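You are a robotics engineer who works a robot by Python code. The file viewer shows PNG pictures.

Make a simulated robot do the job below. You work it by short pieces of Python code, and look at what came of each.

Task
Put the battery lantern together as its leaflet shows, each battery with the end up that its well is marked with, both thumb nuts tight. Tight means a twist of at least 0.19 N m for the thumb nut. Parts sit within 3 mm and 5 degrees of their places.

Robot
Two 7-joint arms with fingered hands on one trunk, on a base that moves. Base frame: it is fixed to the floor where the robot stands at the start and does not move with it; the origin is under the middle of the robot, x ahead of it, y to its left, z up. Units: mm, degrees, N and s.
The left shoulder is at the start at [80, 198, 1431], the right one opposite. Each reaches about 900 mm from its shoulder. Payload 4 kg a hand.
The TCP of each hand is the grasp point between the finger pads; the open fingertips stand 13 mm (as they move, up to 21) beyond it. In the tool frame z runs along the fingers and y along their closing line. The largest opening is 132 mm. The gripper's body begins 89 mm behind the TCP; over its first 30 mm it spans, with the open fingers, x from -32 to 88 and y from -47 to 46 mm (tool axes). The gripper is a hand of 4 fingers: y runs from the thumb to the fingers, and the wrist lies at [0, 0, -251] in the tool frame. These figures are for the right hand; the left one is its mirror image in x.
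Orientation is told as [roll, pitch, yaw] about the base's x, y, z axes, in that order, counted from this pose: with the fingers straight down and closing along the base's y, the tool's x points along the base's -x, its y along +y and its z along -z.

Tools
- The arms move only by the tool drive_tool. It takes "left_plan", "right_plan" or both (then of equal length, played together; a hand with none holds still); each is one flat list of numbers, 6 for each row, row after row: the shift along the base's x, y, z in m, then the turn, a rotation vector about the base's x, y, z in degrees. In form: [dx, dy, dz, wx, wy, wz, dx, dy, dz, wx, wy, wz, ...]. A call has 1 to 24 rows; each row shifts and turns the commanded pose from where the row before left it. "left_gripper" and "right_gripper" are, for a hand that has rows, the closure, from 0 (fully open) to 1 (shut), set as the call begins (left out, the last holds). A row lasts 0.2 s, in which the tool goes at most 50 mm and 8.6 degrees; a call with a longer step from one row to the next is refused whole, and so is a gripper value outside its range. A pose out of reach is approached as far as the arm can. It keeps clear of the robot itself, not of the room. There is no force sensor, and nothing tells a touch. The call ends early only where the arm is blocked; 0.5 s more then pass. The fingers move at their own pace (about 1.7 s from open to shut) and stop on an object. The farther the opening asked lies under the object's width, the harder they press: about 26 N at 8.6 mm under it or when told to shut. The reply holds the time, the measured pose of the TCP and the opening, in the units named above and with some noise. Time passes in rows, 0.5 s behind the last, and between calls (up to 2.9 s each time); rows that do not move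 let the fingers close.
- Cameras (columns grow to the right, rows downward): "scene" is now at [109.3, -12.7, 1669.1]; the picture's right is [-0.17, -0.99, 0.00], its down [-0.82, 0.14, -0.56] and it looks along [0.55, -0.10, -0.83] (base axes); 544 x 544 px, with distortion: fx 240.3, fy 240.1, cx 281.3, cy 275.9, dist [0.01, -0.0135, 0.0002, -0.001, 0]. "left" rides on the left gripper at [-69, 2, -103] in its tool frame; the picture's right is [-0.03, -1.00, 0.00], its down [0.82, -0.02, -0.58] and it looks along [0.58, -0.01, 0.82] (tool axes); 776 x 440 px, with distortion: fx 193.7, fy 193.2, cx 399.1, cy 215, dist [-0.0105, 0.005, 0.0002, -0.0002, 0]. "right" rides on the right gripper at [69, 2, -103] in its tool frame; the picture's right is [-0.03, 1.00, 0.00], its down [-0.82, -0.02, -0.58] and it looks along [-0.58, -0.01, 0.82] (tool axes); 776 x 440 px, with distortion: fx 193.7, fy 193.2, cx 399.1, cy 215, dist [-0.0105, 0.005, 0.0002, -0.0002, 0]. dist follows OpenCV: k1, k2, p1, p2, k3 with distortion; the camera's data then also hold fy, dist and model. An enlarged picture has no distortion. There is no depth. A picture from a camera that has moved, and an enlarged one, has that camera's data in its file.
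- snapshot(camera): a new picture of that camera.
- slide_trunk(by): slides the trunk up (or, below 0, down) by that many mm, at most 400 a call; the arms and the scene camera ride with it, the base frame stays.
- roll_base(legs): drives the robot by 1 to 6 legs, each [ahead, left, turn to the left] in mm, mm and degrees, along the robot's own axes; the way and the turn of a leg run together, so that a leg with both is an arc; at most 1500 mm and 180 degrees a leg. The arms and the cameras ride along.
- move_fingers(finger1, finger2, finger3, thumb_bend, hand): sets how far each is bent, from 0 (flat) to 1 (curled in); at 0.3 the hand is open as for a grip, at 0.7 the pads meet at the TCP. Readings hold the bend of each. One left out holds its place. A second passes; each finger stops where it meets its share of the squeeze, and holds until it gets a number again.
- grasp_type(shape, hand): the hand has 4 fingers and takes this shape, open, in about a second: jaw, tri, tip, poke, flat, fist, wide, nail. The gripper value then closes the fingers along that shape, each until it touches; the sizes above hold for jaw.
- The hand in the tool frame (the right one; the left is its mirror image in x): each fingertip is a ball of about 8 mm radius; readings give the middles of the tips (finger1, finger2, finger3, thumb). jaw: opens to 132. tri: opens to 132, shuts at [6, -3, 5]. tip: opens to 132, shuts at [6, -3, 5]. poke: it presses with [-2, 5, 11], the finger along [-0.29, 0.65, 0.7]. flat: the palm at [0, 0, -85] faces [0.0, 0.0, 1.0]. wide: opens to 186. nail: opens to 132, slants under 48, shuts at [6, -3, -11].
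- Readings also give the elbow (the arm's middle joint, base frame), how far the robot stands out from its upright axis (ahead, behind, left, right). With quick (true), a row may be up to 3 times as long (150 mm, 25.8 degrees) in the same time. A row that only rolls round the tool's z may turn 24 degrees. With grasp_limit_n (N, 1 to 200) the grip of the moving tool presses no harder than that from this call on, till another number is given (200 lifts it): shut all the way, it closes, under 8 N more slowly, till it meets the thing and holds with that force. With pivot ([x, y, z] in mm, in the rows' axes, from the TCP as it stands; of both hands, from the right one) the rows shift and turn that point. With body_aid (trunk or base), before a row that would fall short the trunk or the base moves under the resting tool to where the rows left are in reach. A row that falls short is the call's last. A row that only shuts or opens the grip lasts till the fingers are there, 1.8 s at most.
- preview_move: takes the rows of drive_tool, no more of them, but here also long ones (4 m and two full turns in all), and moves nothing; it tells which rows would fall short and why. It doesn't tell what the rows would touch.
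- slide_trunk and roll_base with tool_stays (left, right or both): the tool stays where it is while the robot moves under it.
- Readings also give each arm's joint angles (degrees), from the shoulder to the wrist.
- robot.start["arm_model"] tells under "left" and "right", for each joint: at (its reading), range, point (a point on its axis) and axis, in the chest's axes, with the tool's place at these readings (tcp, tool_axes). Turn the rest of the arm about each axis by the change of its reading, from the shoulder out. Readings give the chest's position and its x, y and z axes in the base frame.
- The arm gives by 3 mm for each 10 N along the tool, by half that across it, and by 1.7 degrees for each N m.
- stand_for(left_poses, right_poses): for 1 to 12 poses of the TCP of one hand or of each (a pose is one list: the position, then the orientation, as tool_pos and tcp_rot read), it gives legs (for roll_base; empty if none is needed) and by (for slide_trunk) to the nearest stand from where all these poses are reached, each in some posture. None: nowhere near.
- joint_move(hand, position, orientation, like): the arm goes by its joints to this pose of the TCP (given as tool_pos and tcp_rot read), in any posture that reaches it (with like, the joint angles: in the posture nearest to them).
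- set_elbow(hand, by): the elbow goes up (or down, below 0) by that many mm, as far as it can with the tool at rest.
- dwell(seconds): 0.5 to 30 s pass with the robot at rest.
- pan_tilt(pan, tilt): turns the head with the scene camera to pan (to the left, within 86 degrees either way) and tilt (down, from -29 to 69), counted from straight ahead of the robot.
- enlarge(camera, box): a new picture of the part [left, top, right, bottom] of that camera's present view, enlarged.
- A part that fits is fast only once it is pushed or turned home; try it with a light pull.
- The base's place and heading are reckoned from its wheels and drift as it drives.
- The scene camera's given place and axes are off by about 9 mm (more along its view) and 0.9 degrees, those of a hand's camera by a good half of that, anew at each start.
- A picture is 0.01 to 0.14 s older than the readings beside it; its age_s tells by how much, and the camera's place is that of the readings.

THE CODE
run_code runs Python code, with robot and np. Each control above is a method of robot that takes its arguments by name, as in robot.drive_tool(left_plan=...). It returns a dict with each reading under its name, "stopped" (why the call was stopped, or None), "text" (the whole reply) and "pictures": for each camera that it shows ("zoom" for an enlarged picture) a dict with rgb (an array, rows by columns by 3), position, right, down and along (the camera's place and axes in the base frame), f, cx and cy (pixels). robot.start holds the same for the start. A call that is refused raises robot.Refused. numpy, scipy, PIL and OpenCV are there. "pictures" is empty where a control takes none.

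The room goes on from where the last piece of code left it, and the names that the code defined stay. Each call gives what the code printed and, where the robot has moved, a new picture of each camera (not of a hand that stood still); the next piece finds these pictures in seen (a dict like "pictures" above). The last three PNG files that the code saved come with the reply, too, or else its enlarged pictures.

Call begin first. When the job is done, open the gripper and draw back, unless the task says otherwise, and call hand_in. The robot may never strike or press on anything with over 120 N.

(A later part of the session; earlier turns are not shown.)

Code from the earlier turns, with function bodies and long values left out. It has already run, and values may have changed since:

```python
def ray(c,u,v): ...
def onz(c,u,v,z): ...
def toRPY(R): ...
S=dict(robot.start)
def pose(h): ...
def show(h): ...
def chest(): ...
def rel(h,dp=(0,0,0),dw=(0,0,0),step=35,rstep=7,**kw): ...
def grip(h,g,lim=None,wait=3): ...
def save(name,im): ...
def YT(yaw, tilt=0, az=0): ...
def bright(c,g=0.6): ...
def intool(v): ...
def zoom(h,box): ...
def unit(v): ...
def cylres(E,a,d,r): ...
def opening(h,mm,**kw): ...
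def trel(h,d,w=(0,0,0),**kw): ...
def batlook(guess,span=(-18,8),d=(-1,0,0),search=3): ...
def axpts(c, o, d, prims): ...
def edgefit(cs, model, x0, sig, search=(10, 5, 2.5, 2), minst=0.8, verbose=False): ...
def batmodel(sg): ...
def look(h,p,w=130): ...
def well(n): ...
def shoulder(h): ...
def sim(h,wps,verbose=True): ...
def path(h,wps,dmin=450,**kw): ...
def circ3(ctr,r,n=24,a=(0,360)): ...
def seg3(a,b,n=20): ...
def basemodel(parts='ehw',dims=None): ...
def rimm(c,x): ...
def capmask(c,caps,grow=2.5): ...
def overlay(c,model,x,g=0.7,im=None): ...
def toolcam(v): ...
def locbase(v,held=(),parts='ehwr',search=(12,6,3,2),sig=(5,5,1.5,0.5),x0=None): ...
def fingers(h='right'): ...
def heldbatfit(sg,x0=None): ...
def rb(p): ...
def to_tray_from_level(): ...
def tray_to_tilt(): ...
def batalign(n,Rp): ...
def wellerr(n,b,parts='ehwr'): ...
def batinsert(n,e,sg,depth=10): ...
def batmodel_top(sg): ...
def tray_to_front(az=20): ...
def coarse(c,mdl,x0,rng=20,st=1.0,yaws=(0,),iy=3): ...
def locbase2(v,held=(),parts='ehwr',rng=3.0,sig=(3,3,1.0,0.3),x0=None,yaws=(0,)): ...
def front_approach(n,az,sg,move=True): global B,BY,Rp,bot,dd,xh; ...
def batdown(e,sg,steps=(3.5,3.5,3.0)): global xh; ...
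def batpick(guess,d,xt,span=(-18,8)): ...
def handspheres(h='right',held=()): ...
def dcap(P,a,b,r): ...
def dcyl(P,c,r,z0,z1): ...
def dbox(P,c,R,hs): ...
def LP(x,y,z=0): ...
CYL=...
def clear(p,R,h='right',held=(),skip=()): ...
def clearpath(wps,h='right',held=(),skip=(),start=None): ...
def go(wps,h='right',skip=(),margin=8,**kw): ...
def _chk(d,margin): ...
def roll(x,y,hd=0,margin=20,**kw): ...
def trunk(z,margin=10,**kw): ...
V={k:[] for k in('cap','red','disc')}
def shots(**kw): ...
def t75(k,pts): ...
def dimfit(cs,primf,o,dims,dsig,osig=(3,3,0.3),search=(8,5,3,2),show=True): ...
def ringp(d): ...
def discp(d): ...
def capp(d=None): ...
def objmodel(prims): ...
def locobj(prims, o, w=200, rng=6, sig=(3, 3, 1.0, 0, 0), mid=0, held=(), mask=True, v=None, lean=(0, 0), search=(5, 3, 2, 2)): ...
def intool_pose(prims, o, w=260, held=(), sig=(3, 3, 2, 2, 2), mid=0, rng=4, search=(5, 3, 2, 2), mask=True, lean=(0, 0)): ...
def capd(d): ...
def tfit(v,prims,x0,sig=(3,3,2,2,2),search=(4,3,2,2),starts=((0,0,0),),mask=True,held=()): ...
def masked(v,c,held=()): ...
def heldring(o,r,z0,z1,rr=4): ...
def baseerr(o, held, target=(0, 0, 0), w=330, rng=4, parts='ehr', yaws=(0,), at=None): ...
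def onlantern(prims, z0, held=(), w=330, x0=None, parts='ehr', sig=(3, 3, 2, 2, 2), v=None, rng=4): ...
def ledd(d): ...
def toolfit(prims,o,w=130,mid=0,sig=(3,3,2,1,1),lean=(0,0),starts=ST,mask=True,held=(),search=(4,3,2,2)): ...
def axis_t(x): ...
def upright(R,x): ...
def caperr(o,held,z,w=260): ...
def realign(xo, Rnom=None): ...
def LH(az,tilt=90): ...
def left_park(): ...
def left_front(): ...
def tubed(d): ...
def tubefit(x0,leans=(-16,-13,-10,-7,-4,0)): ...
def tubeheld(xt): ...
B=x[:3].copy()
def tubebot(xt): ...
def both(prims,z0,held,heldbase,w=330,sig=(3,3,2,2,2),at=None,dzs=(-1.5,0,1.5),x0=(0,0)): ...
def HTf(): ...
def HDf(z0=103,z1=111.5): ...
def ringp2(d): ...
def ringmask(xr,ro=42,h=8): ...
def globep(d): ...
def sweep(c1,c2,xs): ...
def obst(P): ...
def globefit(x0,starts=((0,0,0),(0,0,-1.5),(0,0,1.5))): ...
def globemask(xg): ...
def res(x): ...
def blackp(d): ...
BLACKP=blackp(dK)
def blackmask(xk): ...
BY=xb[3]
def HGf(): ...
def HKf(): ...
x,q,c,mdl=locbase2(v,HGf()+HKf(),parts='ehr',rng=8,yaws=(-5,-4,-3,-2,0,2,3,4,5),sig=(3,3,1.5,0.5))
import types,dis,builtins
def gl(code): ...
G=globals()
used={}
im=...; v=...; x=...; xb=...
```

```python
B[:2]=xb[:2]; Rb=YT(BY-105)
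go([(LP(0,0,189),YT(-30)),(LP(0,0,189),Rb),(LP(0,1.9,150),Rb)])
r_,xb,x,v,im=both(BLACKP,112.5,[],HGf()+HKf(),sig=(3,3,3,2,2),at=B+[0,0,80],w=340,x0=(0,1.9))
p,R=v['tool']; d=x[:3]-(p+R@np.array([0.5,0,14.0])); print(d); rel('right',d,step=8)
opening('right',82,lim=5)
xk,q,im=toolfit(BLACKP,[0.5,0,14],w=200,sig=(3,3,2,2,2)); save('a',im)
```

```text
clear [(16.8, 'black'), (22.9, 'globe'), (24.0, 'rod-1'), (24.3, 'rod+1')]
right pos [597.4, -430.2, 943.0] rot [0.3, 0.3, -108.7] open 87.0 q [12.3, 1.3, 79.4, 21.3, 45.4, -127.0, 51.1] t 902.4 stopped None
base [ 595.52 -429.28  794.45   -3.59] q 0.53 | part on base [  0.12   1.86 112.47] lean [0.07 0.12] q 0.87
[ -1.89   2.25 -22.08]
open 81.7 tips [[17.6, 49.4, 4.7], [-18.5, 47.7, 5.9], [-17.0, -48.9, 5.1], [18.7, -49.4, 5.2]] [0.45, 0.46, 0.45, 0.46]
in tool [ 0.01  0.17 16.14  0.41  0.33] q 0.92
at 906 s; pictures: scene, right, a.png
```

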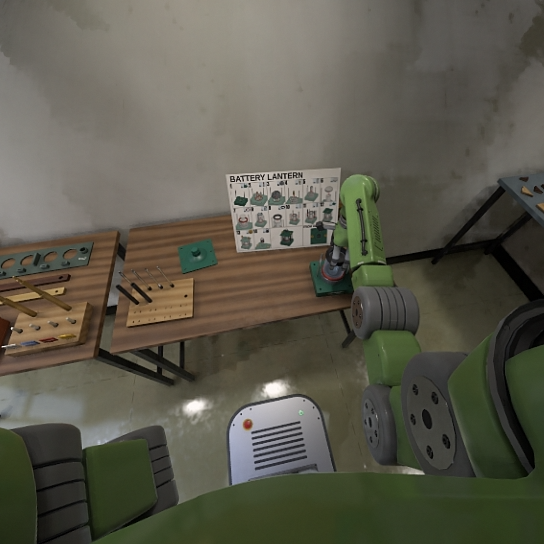

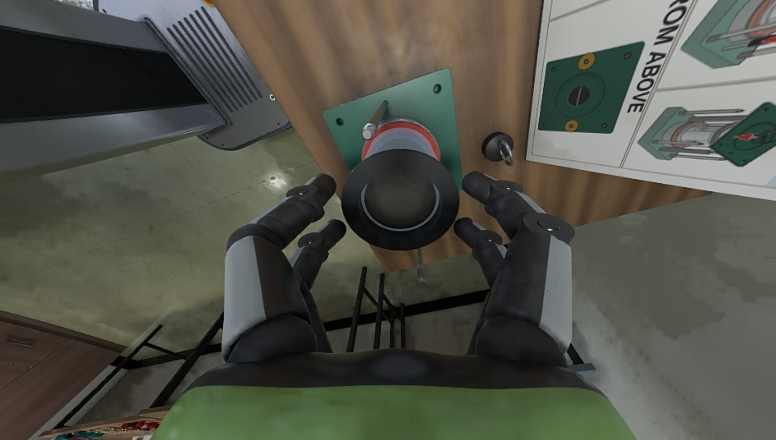

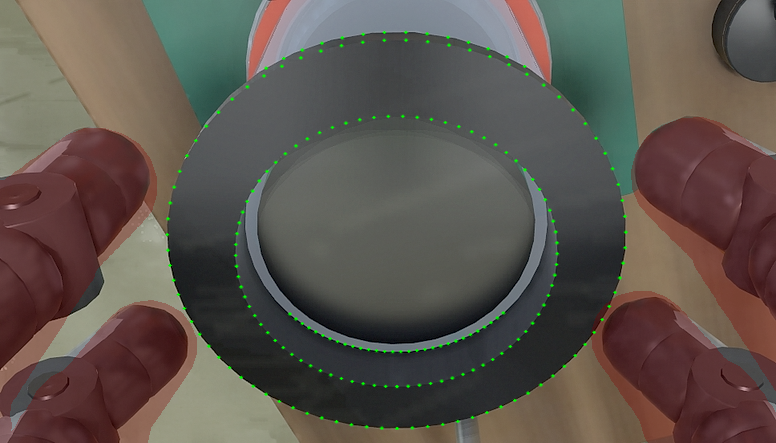

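```python
trel('right',[0,0.6,2.0])
grip('right',0.54,lim=4)
for i in range(3):
    xk,q,im=toolfit(BLACKP,[0.5,-0.5,14],w=200,sig=(3,3,2,2,2))
    e,x,im=baseerr(xk[:3],blackmask(xk)+HGf(),target=(0,0,112.4),w=320)
    if np.linalg.norm(e[:2])<0.5: break
    rel('right',[e[0]*0.8,e[1]*0.8,0.1])
save('a',im)
```

```text
open 70.0 tips [[18.3, 42.1, 5.0], [-17.5, 41.9, 4.6], [-18.1, -44.5, 5.3], [19.5, -44.0, 4.3]] [0.49, 0.49, 0.48, 0.48]
in tool [ 0.26 -1.14 13.81 -0.15  0.41] q 0.83
base [ 596.04 -429.6   795.32   -3.62] q 0.49 err [ 0.75 -2.26 -0.27]
in tool [ 0.33 -1.16 13.81 -0.38  0.46] q 0.82
base [ 595.85 -429.94  795.8    -3.62] q 0.50 err [ 0.56 -0.97 -0.99]
in tool [ 0.38 -1.16 13.79 -0.33  0.48] q 0.84
base [ 595.83 -430.41  795.55   -3.63] q 0.49 err [ 0.42  0.01 -0.65]
at 909 s; pictures: scene, right, a.png
```

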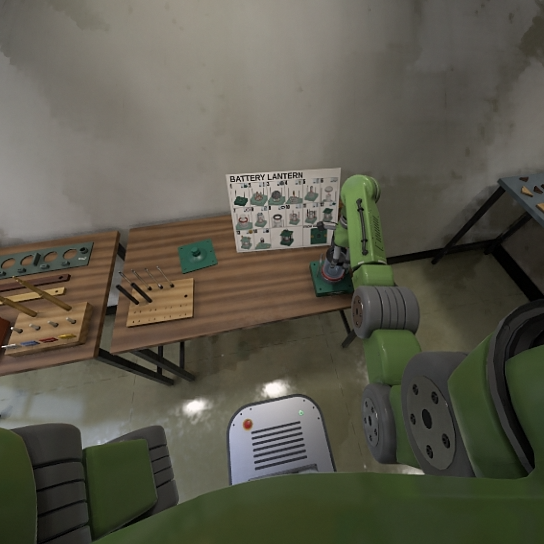

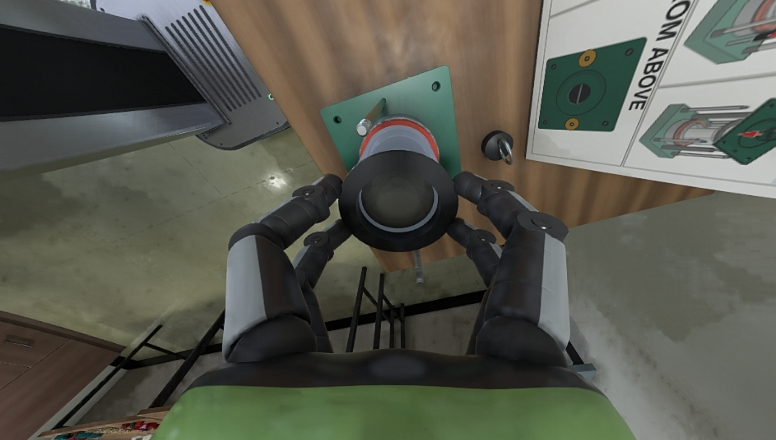

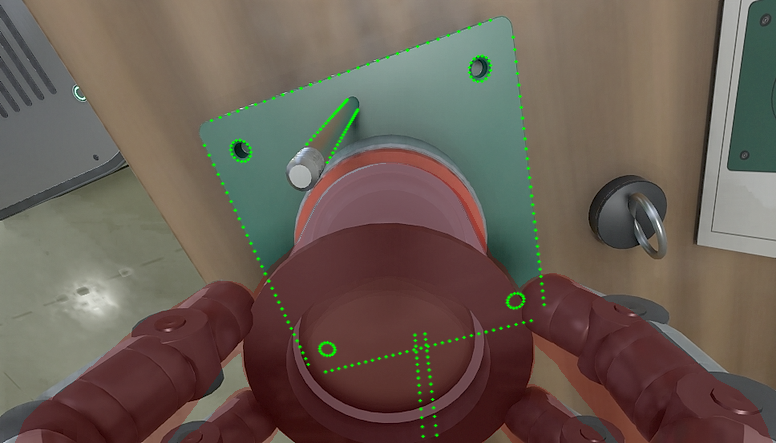

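```python
rel('right',[0.2,0,-0.4])
opening('right',88)
rel('right',[0,0,35],step=10)
r_,xb,x,v,im=both(BLACKP,112.5,[],HGf()+HKf(),sig=(3,3,3,2,2),at=B+[0,0,70],w=340); save('a',im)
B[:2]=xb[:2]
p,R=pose('right')
go([(p*[1,1,0]+[0,0,1010],R),([620,-280,1040],YT(-100))],skip=['black'])
z=look('right',[880,-330,930],420); save('b',np.rot90(z['rgb'],1))
```

```text
open 87.0 tips [[17.5, 51.6, 5.3], [-17.2, 51.9, 4.8], [-17.6, -52.4, 6.1], [18.4, -52.5, 5.1]] [0.43, 0.43, 0.43, 0.44]
base [ 595.91 -430.83  795.05   -3.62] q 0.53 | part on base [  0.04  -0.6  112.47] lean [0.09 0.15] q 0.87
clear [(36.5, 'globe'), (44.9, 'rod+1'), (46.8, 'rod-1'), (47.3, 'disc')]
right pos [620.3, -277.0, 1040.9] rot [-0.1, -0.4, -100.3] open 87.0 q [-6.0, 13.1, 86.7, 10.9, 56.5, -143.8, 72.5] t 917.1 stopped None
at 917 s; pictures: scene, right, a.png, b.png
```

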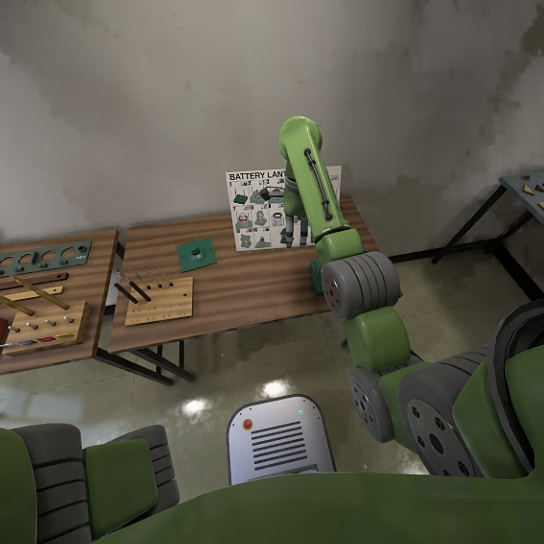

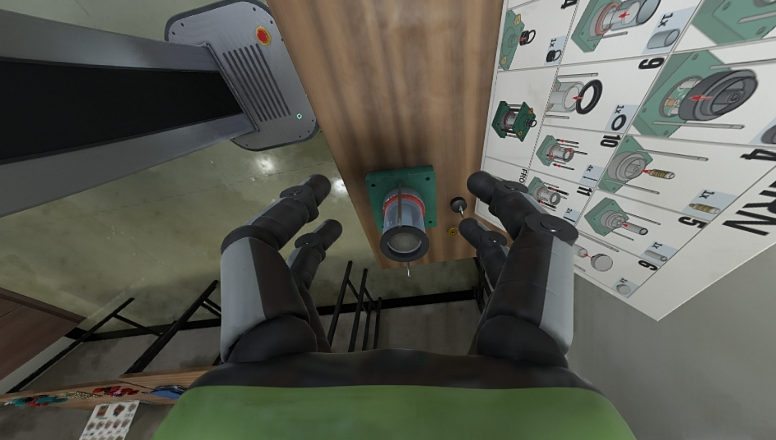

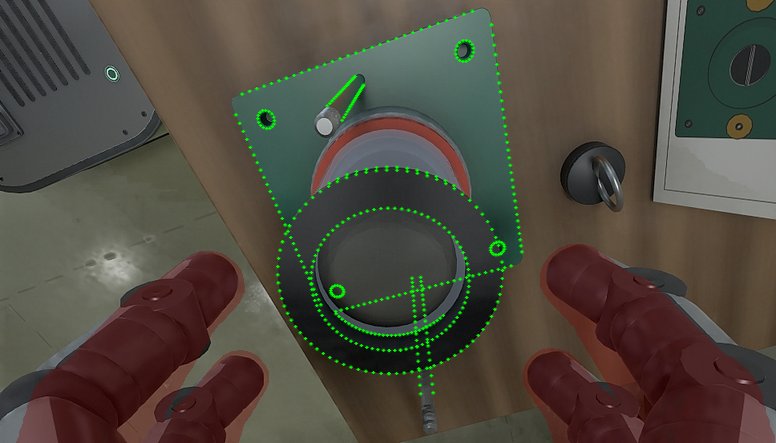

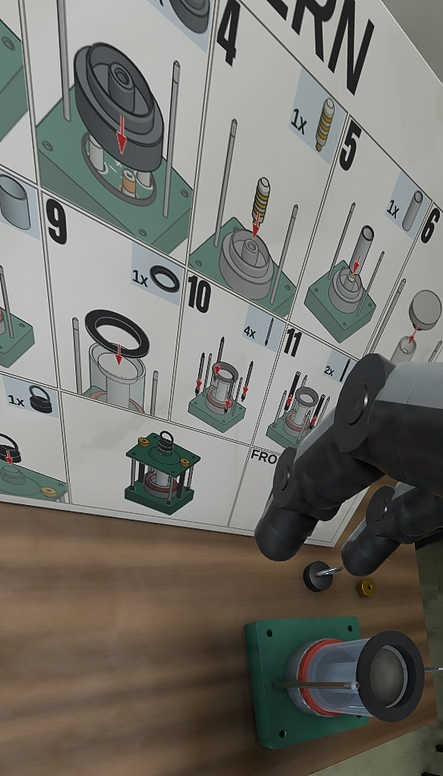

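```python
go([([680,-300,1000],YT(-30,0,0)),([740,-340,960],YT(0,25,0))])
c=robot.snapshot(camera='right')['pictures']['right']; save('a',c['rgb'][::-1,::-1])
```

```text
clear [(65.1, 'rod+1'), (74.0, 'black'), (79.8, 'globe'), (92.4, 'disc')]
right pos [739.9, -339.5, 960.1] rot [-0.1, -24.7, -0.3] open 87.0 q [1.0, 20.0, 36.6, 58.7, 36.2, -110.3, -55.3] t 922.7 stopped None
at 923 s; pictures: scene, right, a.png
```

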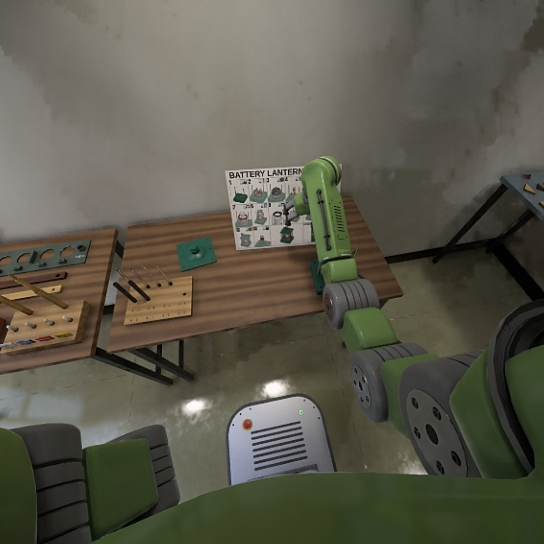

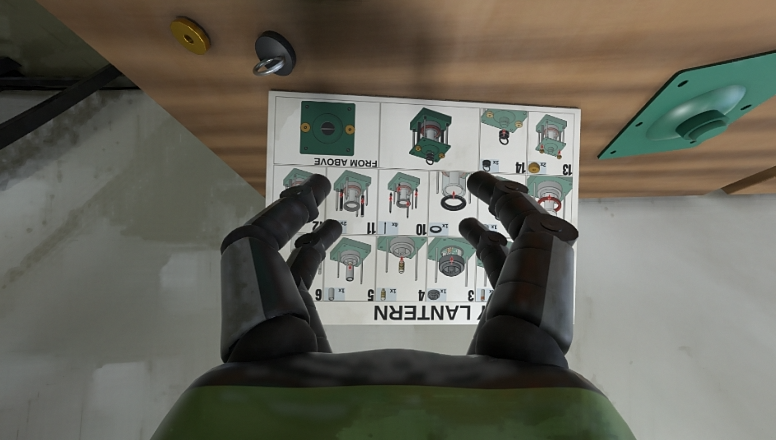

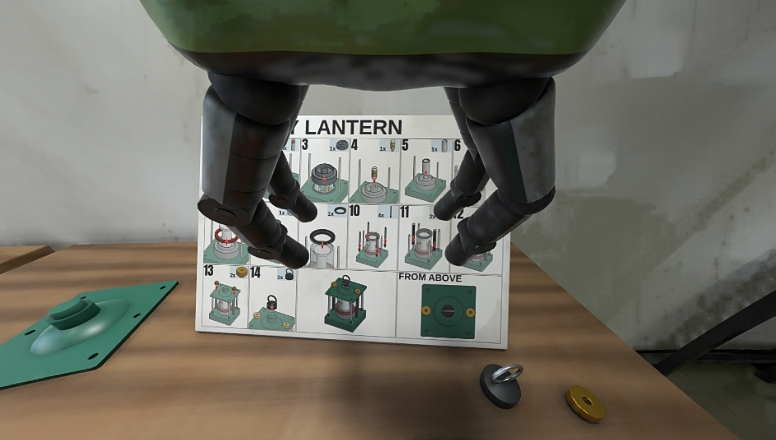

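```python
z=zoom('right',[315,165,445,239]); save('a',z['rgb'][::-1,::-1])
z=zoom('right',[465,105,595,179]); save('b',z['rgb'][::-1,::-1])
z=zoom('right',[285,80,465,182]); save('c',z['rgb'][::-1,::-1])
```

```text
at 923 s; pictures: a.png, b.png, c.png
```

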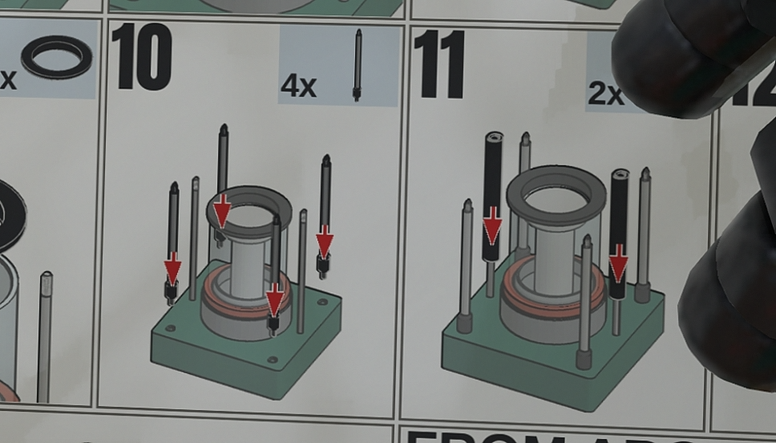

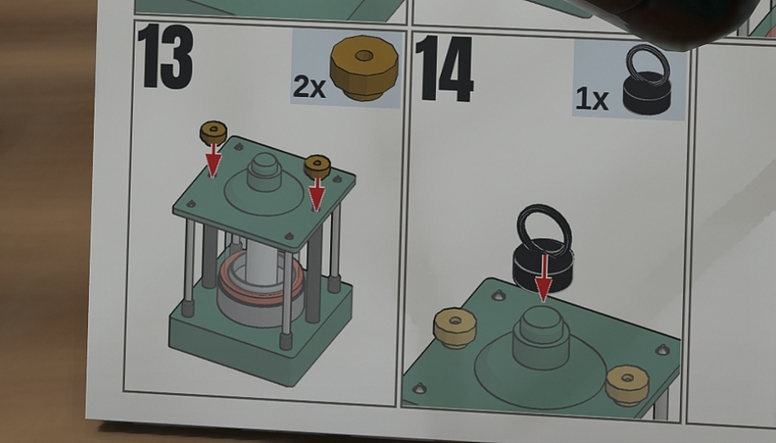

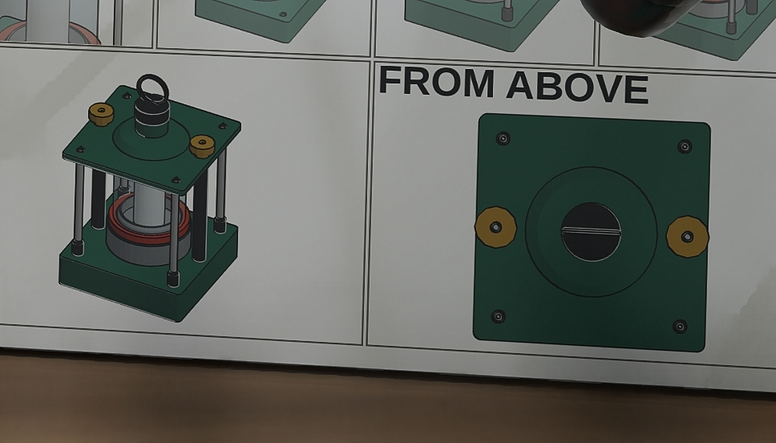

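```python
go([([680,-300,1000],YT(-30,0,0)),([610,-280,1010],YT(-90))])
trunk(1370)
roll(80,320)
show('right')
```

```text
clear [(62.6, 'rod+1'), (74.1, 'black'), (79.9, 'globe'), (92.5, 'disc')]
right pos [610.6, -278.9, 1010.5] rot [0.3, 0.0, -90.1] open 87.0 q [-5.9, 7.2, 86.2, 17.7, 56.7, -143.8, 62.3] t 927.6 stopped None
chest [49.2, -126.5, 1368.3] None
robot [76.7, 318.9, -0.5] [77.6, 322.6, 1368.1] None
right pos [639.5, 171.1, 1074.5] rot [0.2, 0.0, -89.9] open 87.0 q [-5.8, 7.3, 86.8, 17.0, 57.0, -143.9, 62.3] t 932.7 stopped None
at 933 s; pictures: scene, right, left
```

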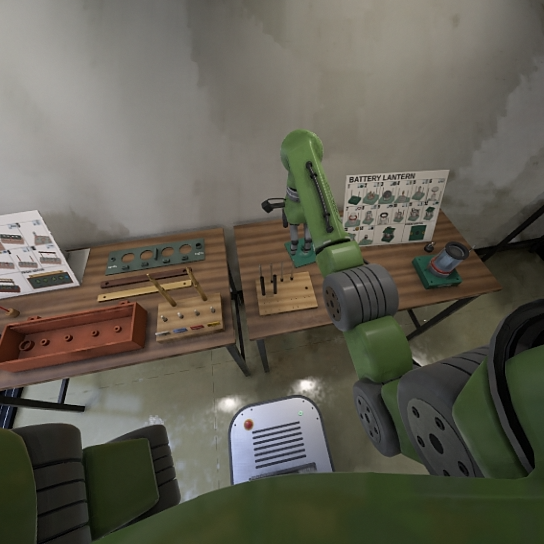

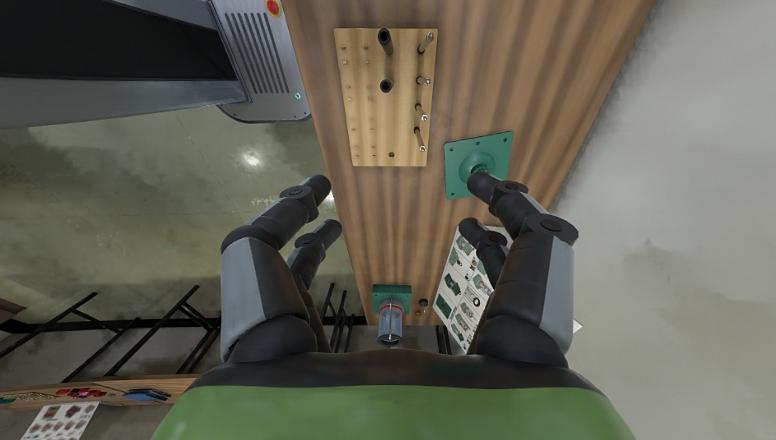

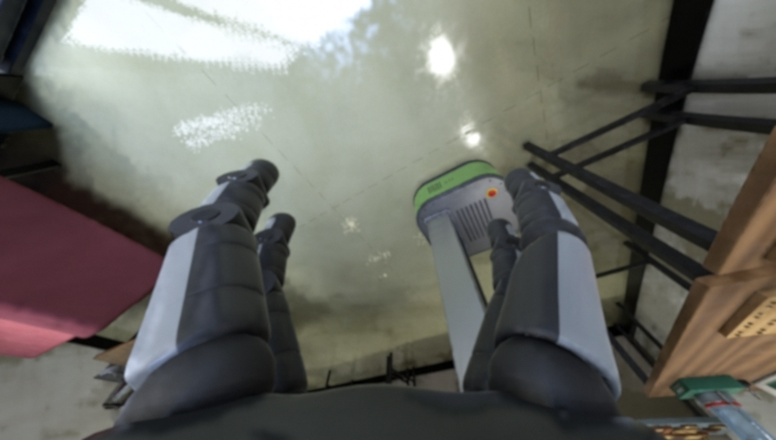

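```python
V['post']=[]; shots(post=([673,160,850],150))
opening('right',60)
go([([640,120,1040],YT(-20)),([635,85,980],YT(50)),([632,85,905],YT(55,10,55))])
shots(post=([673,155,850],230)); save('a',bright(V['post'][-1],0.7)[::-1,::-1])
shots(post=([673,155,905],130)); save('b',bright(V['post'][-1],0.7)[::-1,::-1])
shots(post=([673,155,785],130)); save('c',bright(V['post'][-1],0.7)[::-1,::-1])
```

```text
open 60.4 tips [[17.0, 38.0, 5.4], [-18.2, 38.5, 5.5], [-17.5, -38.1, 5.2], [18.9, -38.3, 5.1]] [0.52, 0.52, 0.52, 0.52]
clear [(54.1, 'p1'), (79.4, 'p2'), (92.1, 's1'), (96.4, 'top')]
right pos [632.9, 84.8, 907.0] rot [0.1, -10.4, 55.2] open 60.4 q [9.3, 5.6, 35.7, 65.2, 54.9, -127.3, -107.0] t 942.6 stopped None
at 943 s; pictures: scene, right, a.png, b.png, c.png
```

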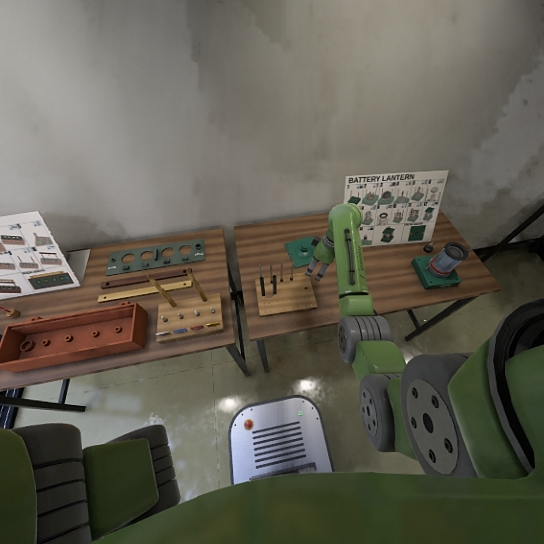

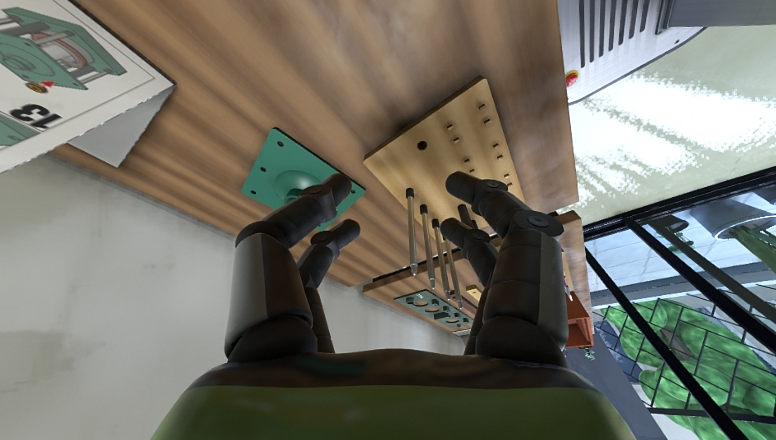

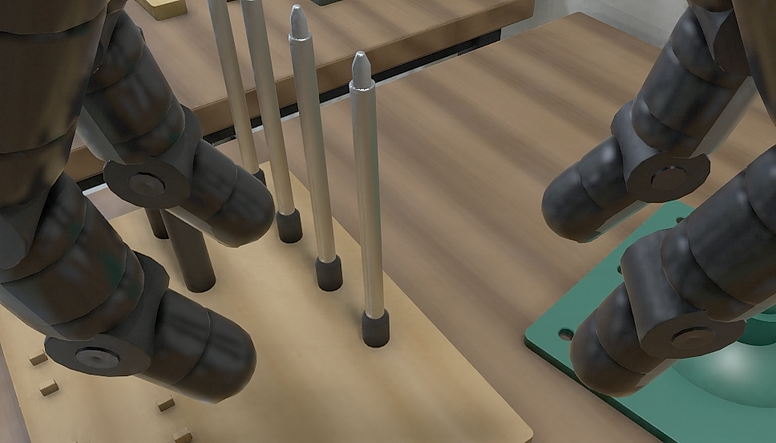

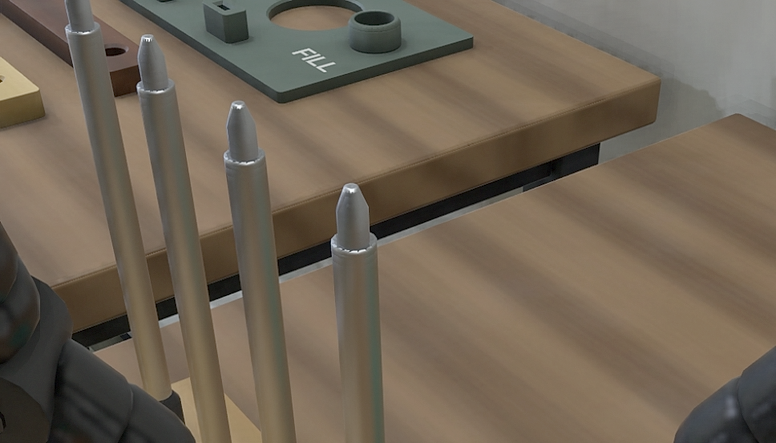

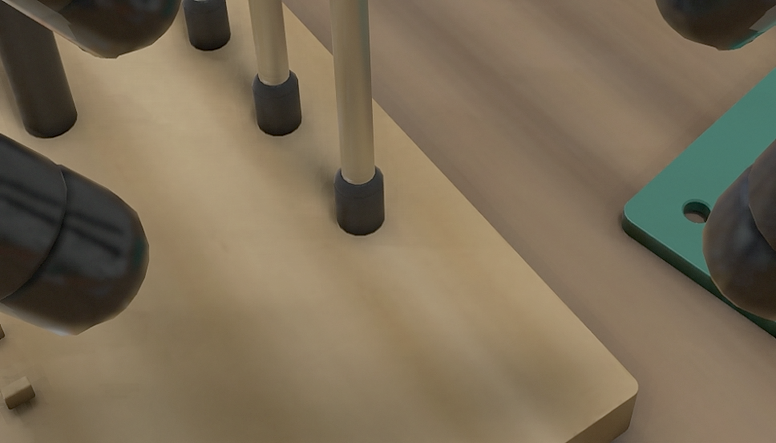

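```python
ZTR=778.6
c=toolcam(V['post'][1]); H_=c['rgb'].shape[0]
fl=lambda u,v_:(775-u,H_-1-v_)
foot=onz(c,*fl(376,339),ZTR); print(foot)
def heightat(c,uv,xy):
    o,d=ray(c,*uv); t=((np.array(xy)-o[:2])@d[:2])/(d[:2]@d[:2]); P=o+t*d; return P
for uv in[(361,52),(362,87),(375,315)]: print(heightat(c,fl(*uv),foot[:2])-foot)
def postp(d):
    rb_,rc,hc,hs,rt=d
    return [('s',hc+6,hs-3,rb_,40),('s',1,hc-1,rc,10),('c',0,rc,-70,70,14),('s',hs+1.5,hs+5,rt,6),('c',hs-0.3,rb_-0.2,-60,60,10),('c',hs-0.3,rb_-0.2,75,110,5),('c',hs-0.3,rb_-0.2,-110,-75,5)]
cs=[toolcam(v_) for v_ in V['post'][1:4]]
oP,dP,ims=dimfit(cs,postp,foot,[4,6,15,124,3],[0.5,0.5,0.01,3,0.5],osig=(3,3,0.3),search=(6,4,3,2)); save('a',ims[0]); save('b',ims[1]); save('c',ims[2])
```

```text
[669.75 159.47 778.6 ]
[  0.35  -0.22 131.99]
[  0.11  -0.07 120.72]
[ 0.13 -0.08 15.76]
o [670.43 160.55 778.59] dims [  3.9    5.79  15.   121.91   2.8 ] q 0.61
at 943 s; pictures: a.png, b.png, c.png
```

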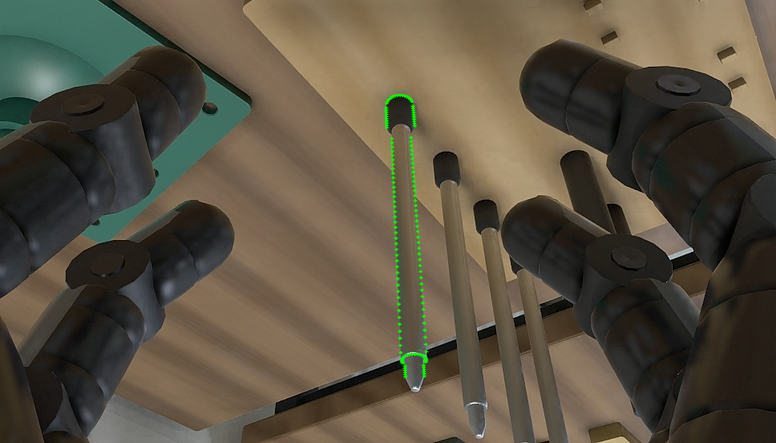

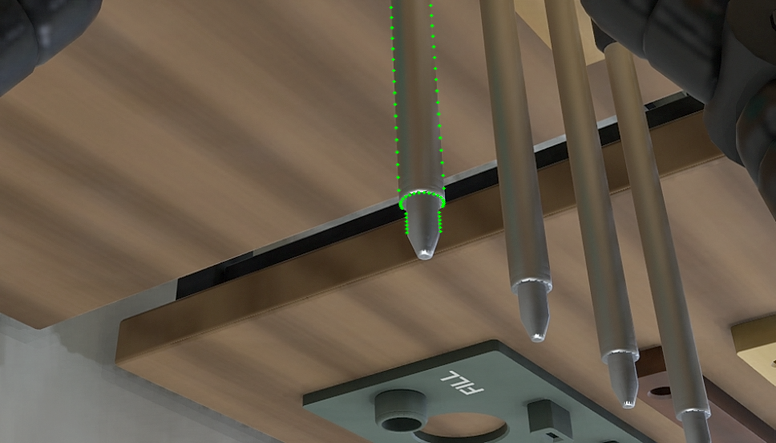

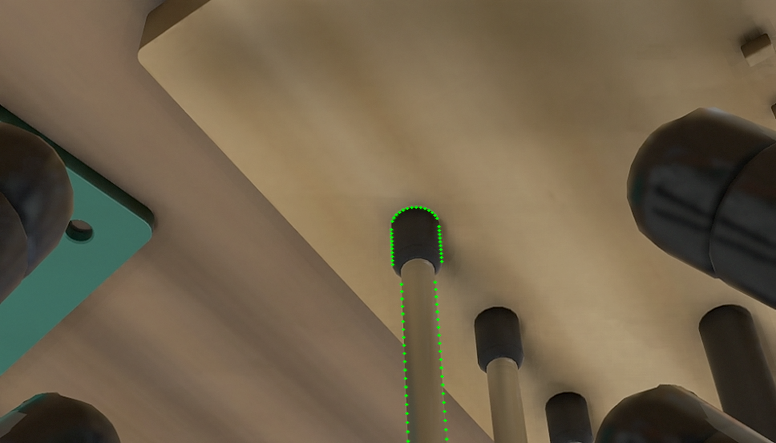

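```python
OFF=np.array([-2.5,8.5,0])
Rp_=YT(-45)
opening('right',24,lim=6)
ZG=111.   # height of the ball centres above the collar's foot
def postgrasp(o,R): return np.array(o)+[0,0,ZG]-R@np.array([18.5,0,5])
g=postgrasp(oP,Rp_)
go([([632,85,975],YT(40)),([660,125,975],YT(-10)),(g+[0,0,60],Rp_),(g+[0,0,45],Rp_)],fix=1)
shots(post=(oP+[0,0,70],130))
cs=[toolcam(V['post'][1]),toolcam(V['post'][2]),masked(V['post'][4],toolcam(V['post'][4]))]
save('a',bright(V['post'][4],0.7))
mdl=objmodel(postp(dP)); x=coarse(cs[2],mdl,np.r_[oP,0,0],4,0.4); print(x); save('b',overlay(cs[2],mdl,x))
```

```text
open 23.5 tips [[18.5, 19.6, 4.8], [-18.5, 19.8, 4.9], [-17.6, -20.1, 4.7], [18.7, -20.2, 5.0]] [0.63, 0.63, 0.63, 0.63]
clear [(17.1, 'p1'), (22.8, 'p2'), (55.0, 'p3'), (77.7, 's1')]
right pos [682.5, 147.1, 939.0] rot [0.4, 0.1, -44.6] open 23.5 q [-2.8, 17.0, 50.0, 33.6, 44.2, -124.9, 1.1] t 953.0 stopped None
[671.23 162.15 778.59   0.     0.  ]
at 953 s; pictures: scene, right, a.png, b.png
```

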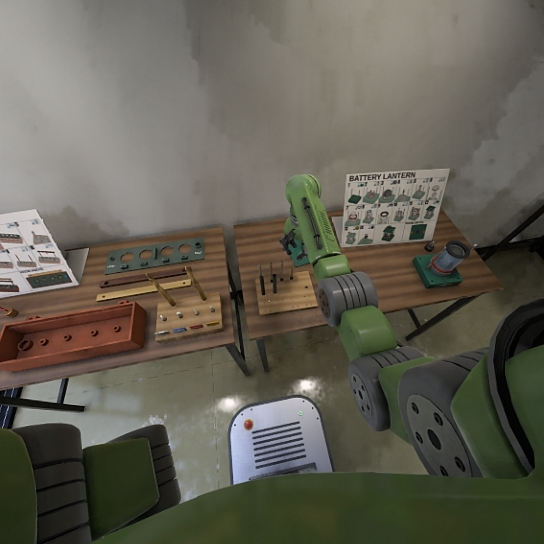

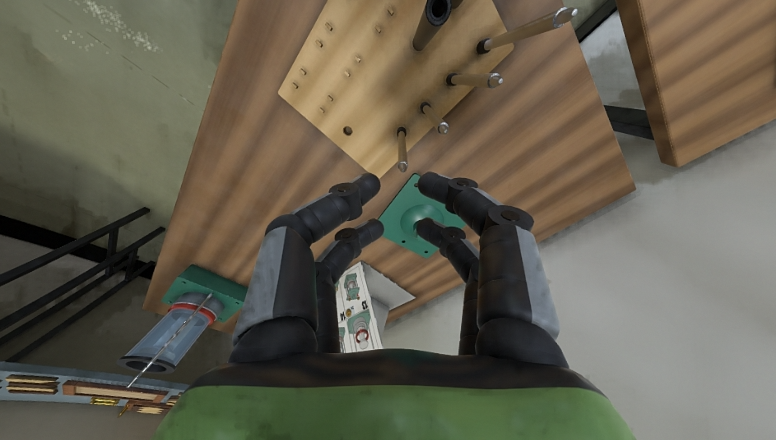

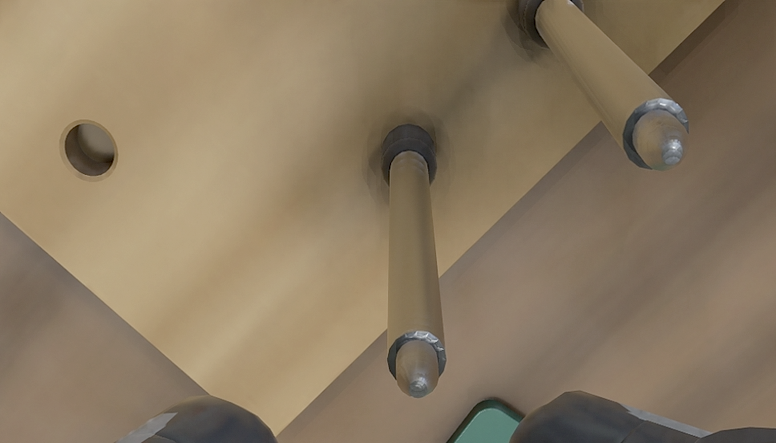

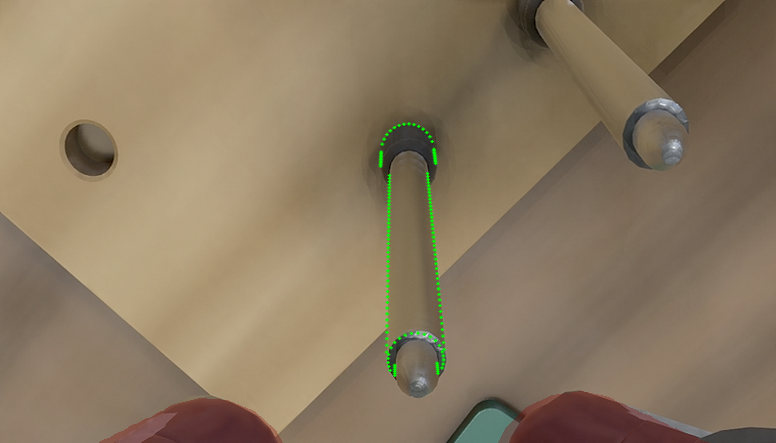

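```python
def postp(d):
    rb_,rc,rc0,hs,rt=d
    return [('s',24,hs-6,rb_,36),('s',3,13,rc,8),('c',0,rc0,-60,60,14),('c',hs-0.4,rb_,60,115,8),('c',hs-0.4,rb_,-115,-60,8),('c',hs-0.4,rb_,-50,50,12)]
oP,dP,ims=dimfit(cs,postp,x[:3],[4,6,5.8,123,3],[0.5,0.5,0.5,2,0.001],osig=(3,3,0.3),search=(5,4,3,2)); save('a',ims[1]); save('b',ims[2])
print(heightat(cs[2],(421,384),oP[:2])-oP, heightat(toolcam(V['post'][1]),fl(361,53),oP[:2])-oP)
```

```text
o [671.09 161.66 778.36] dims [  3.92   5.8    5.84 121.81   3.  ] q 0.75
[  0.71   0.77 129.66] [  0.34  -0.21 130.62]
at 953 s; pictures: a.png, b.png
```

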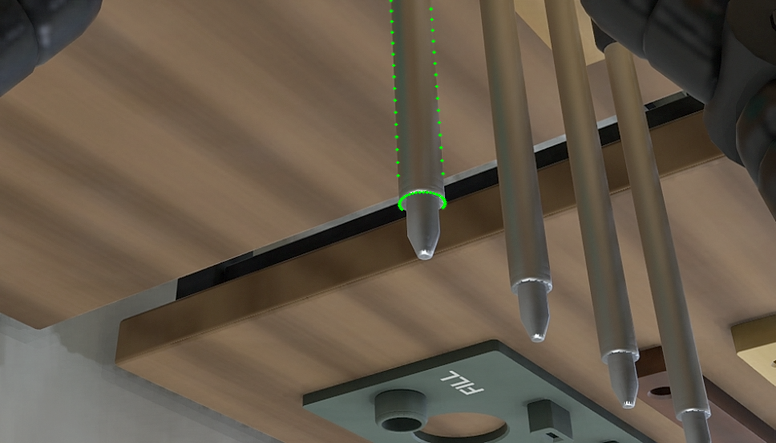

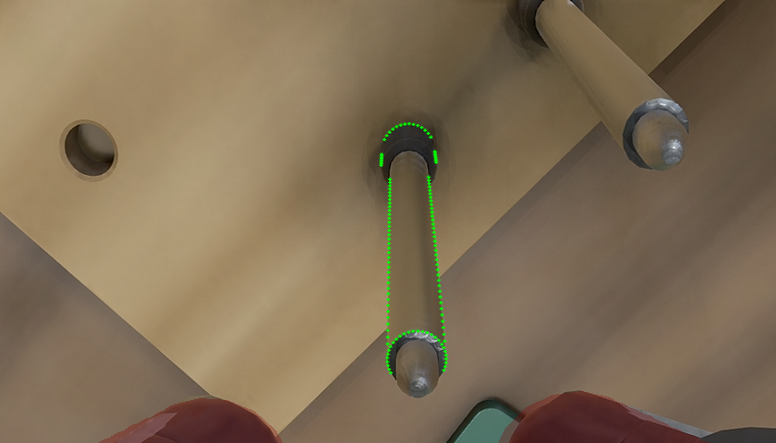

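```python
dP=np.array([3.95,5.85,5.85,123,3]); POSTP=postp(dP)
def postfit(x0,w=170,sig=(3,3,1,1,1),rng=3,mask=True,search=(4,3,2,2)):
    # x0: foot of the collar in the tool frame + lean
    p,R=pose('right'); a=axis_t(x0); v=look('right',p+R@(x0[:3]+95*a),w)
    c=intool(v); c=masked(v,c) if mask else c
    # parameters: point at grasp height, lean
    def mdl(c,x):
        a=axis_t(x); return axpts(c,x[:3]-ZG*a,a,POSTP)
    out=[]
    for dl in(0,-0.7,0.7):
        x=np.r_[x0[:3]+ZG*a,x0[3]+dl,x0[4]]; x=coarse(c,mdl,x,rng,0.3); out.append(edgefit([c],mdl,x,sig,search=search))
    x,q=max(out,key=lambda t:t[1]); foot=np.r_[x[:3]-ZG*axis_t(x),x[3:]]
    print('grip point',x[:3],'lean',x[3:],'foot',foot[:3],'q %.2f'%q); return foot,x[:3],q,overlay(c,mdl,x,0.7)
def worldpost(o):
    p,R=pose('right'); a=R.T@[0,0,1.]; return np.r_[R.T@(o-p),np.degrees(a[0]/-a[2]),np.degrees(a[1]/-a[2])]
g=postgrasp(oP,Rp_)
go([(g+[0,0,15],Rp_),(g,Rp_)],skip=['p1'],fix=1,step=12)
xp,gp,q,im=postfit(worldpost(oP)); save('a',im)
```

```text
clear [(12.3, 'p2'), (42.0, 'p3'), (70.8, 's1'), (75.1, 'p4')]
right pos [683.8, 149.3, 894.3] rot [-0.2, 0.4, -45.3] open 23.5 q [-3.0, 20.1, 42.2, 31.5, 38.4, -115.2, -3.7] t 955.7 stopped None
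grip point [19.43 -0.09  7.27] lean [ 0.4  -0.15] foot [ 18.65   0.21 118.27] q 0.94
at 956 s; pictures: scene, right, a.png
```

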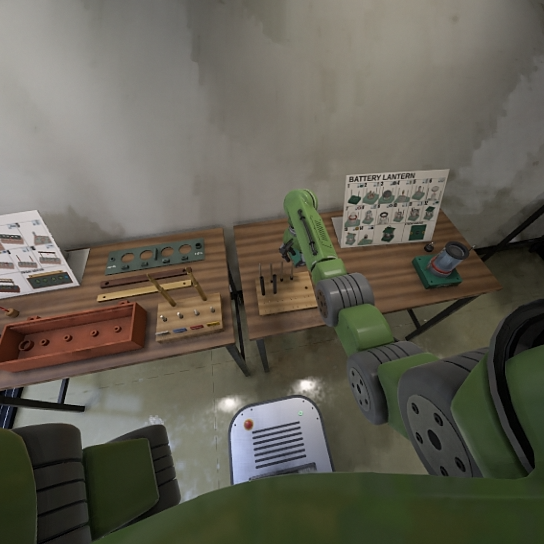

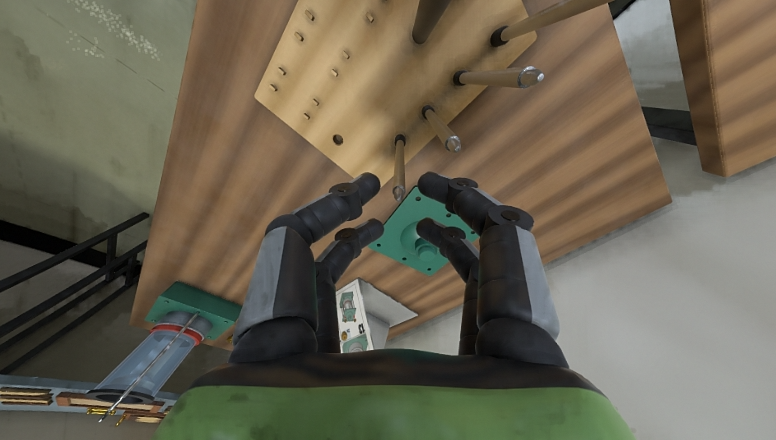

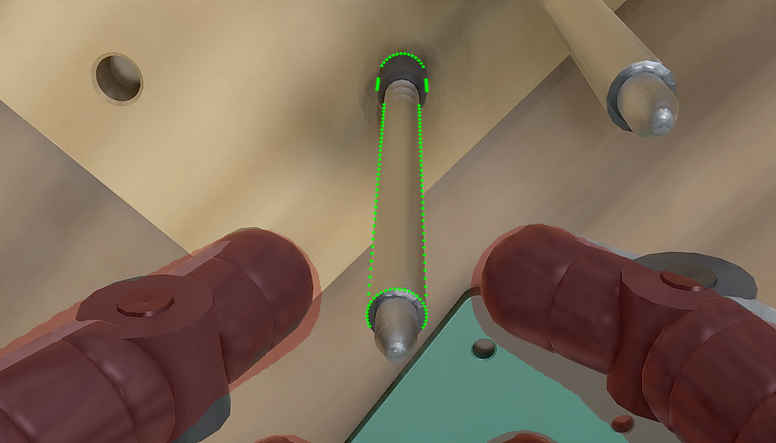

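```python
trel('right',[0.8,0,1.5])
opening('right',13,lim=6)
xp,gp,q,im=postfit(xp,sig=(3,3,0.7,1,1)); save('b',im)
grip('right',1.0,lim=6)
xp,gp,q,im=postfit(xp,sig=(3,3,0.7,1,1)); save('a',im)
```

```text
open 13.2 tips [[17.6, 14.3, 4.9], [-18.5, 14.6, 4.9], [-18.7, -14.0, 4.7], [19.5, -14.4, 5.3]] [0.66, 0.67, 0.66, 0.66]
grip point [18.85  0.1   6.1 ] lean [ 0.31 -0.15] foot [ 18.25   0.39 117.09] q 0.85
open 2.3 tips [[18.0, 9.8, 4.7], [-17.4, 5.9, 4.2], [-18.4, -4.2, 3.1], [18.9, -9.1, 5.0]] [0.69, 0.71, 0.71, 0.69]
grip point [18.53  0.27  5.89] lean [-0.03  0.13] foot [ 18.58   0.03 116.89] q 0.55
at 960 s; pictures: scene, right, b.png, a.png
```

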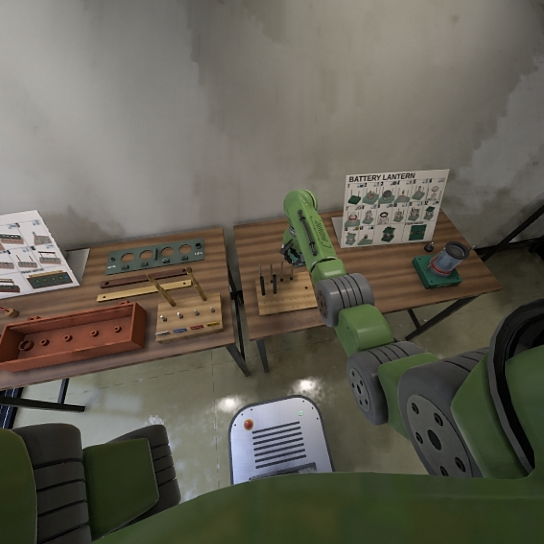

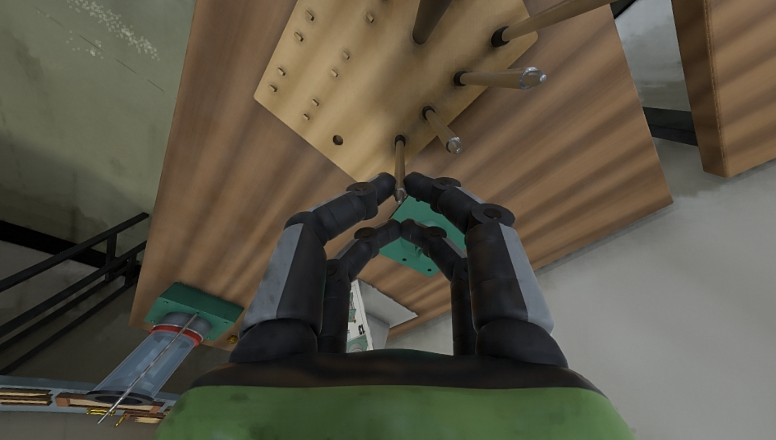

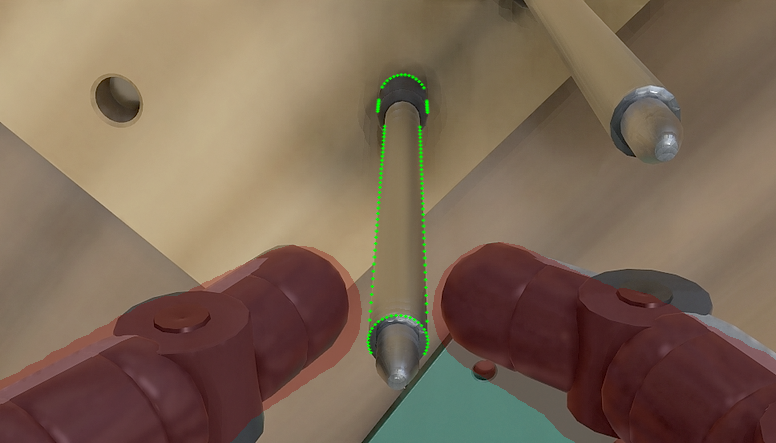

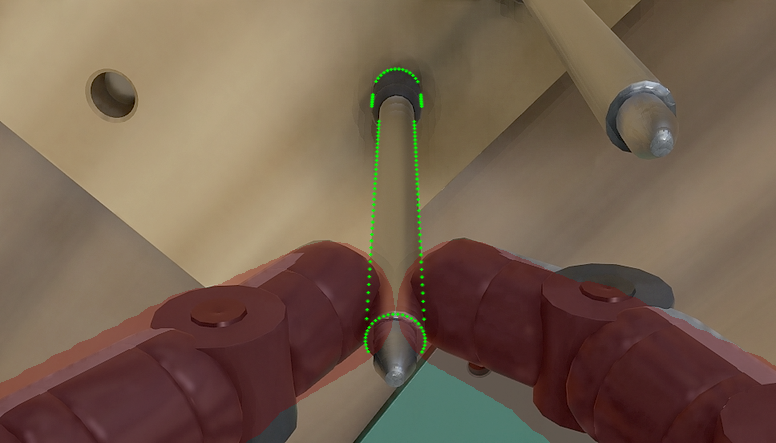

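```python
rel('right',[0,0,8],step=4)
xp,gp,q,im=postfit(xp,sig=(3,3,0.7,1,1),mask=False)
rel('right',[0,0,20],step=5)
xp,gp,q,im=postfit(xp,sig=(3,3,0.7,1,1),mask=False); save('a',im); print(S['right_fingertips'])
del CYL['p1']
```

```text
grip point [18.85  0.29  5.81] lean [0.9  0.28] foot [ 17.11  -0.25 116.79] q 0.88
grip point [20.29  0.22  7.83] lean [1.3  0.46] foot [ 17.77  -0.68 118.8 ] q 0.88
[[18.0, 9.8, 4.7], [-17.4, 5.9, 4.2], [-18.4, -4.2, 3.1], [18.9, -9.1, 5.0]]
at 962 s; pictures: scene, right, a.png
```

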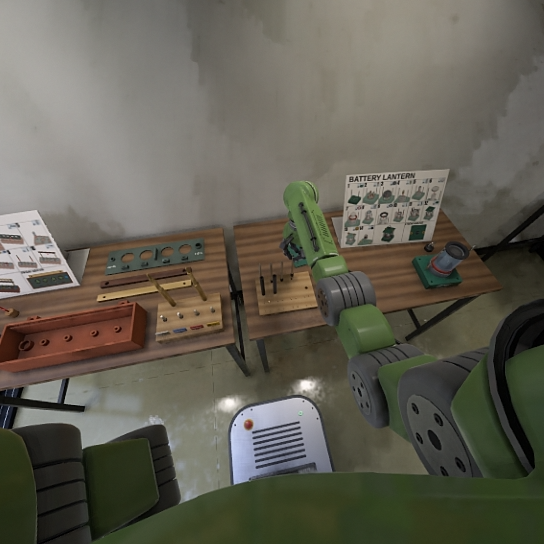

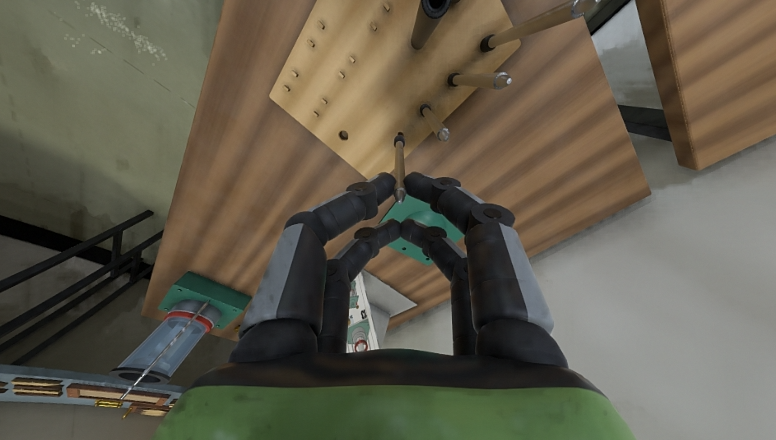

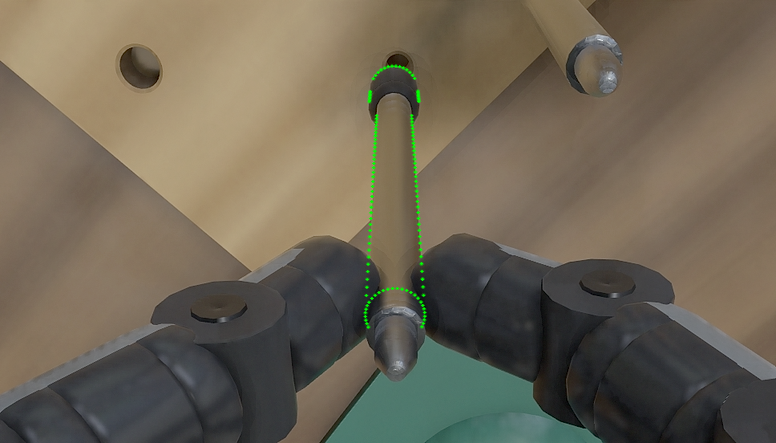

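```python
def postheld(gp,lean=(0,0),w=150,zsig=0.3,lr=3,P_=None,zg=None,v=None):
    P_=POSTP if P_ is None else P_; zg=ZG if zg is None else zg
    p,R=pose('right')
    if v is None: v=look('right',p+R@(gp+[0,0,28]),w)
    c=intool(v)
    def mdl(c,x):
        a=axis_t(x); return axpts(c,x[:3]-zg*a,a,P_)
    def mfoot(c,x): return axpts(c,x[:3],unit(gp-x[:3]),[pr for pr in P_ if pr[1]<20]+[('s',24,70,P_[0][3],14)])
    f=coarse(c,mfoot,gp-zg*axis_t(np.r_[0,0,0,lean]),lr*2,0.3); a=unit(gp-f); x=np.r_[gp,np.degrees(a[0]/-a[2]),np.degrees(a[1]/-a[2])]
    x,q=edgefit([c],mdl,x,(1,1,zsig,1,1),search=(3,2,2)); foot=np.r_[x[:3]-zg*axis_t(x),x[3:]]
    print('grip point',x[:3],'lean',x[3:],'foot',foot[:3],'q %.2f'%q); return foot,x[:3],q,overlay(c,mdl,x,0.7)
xp,gp,q,im=postheld(np.array([18.8,0.3,5.9])); save('a',im)
```

```text
grip point [18.91  0.29  5.92] lean [0.37 0.49] foot [ 18.2   -0.66 116.92] q 0.88
at 962 s; pictures: a.png
```

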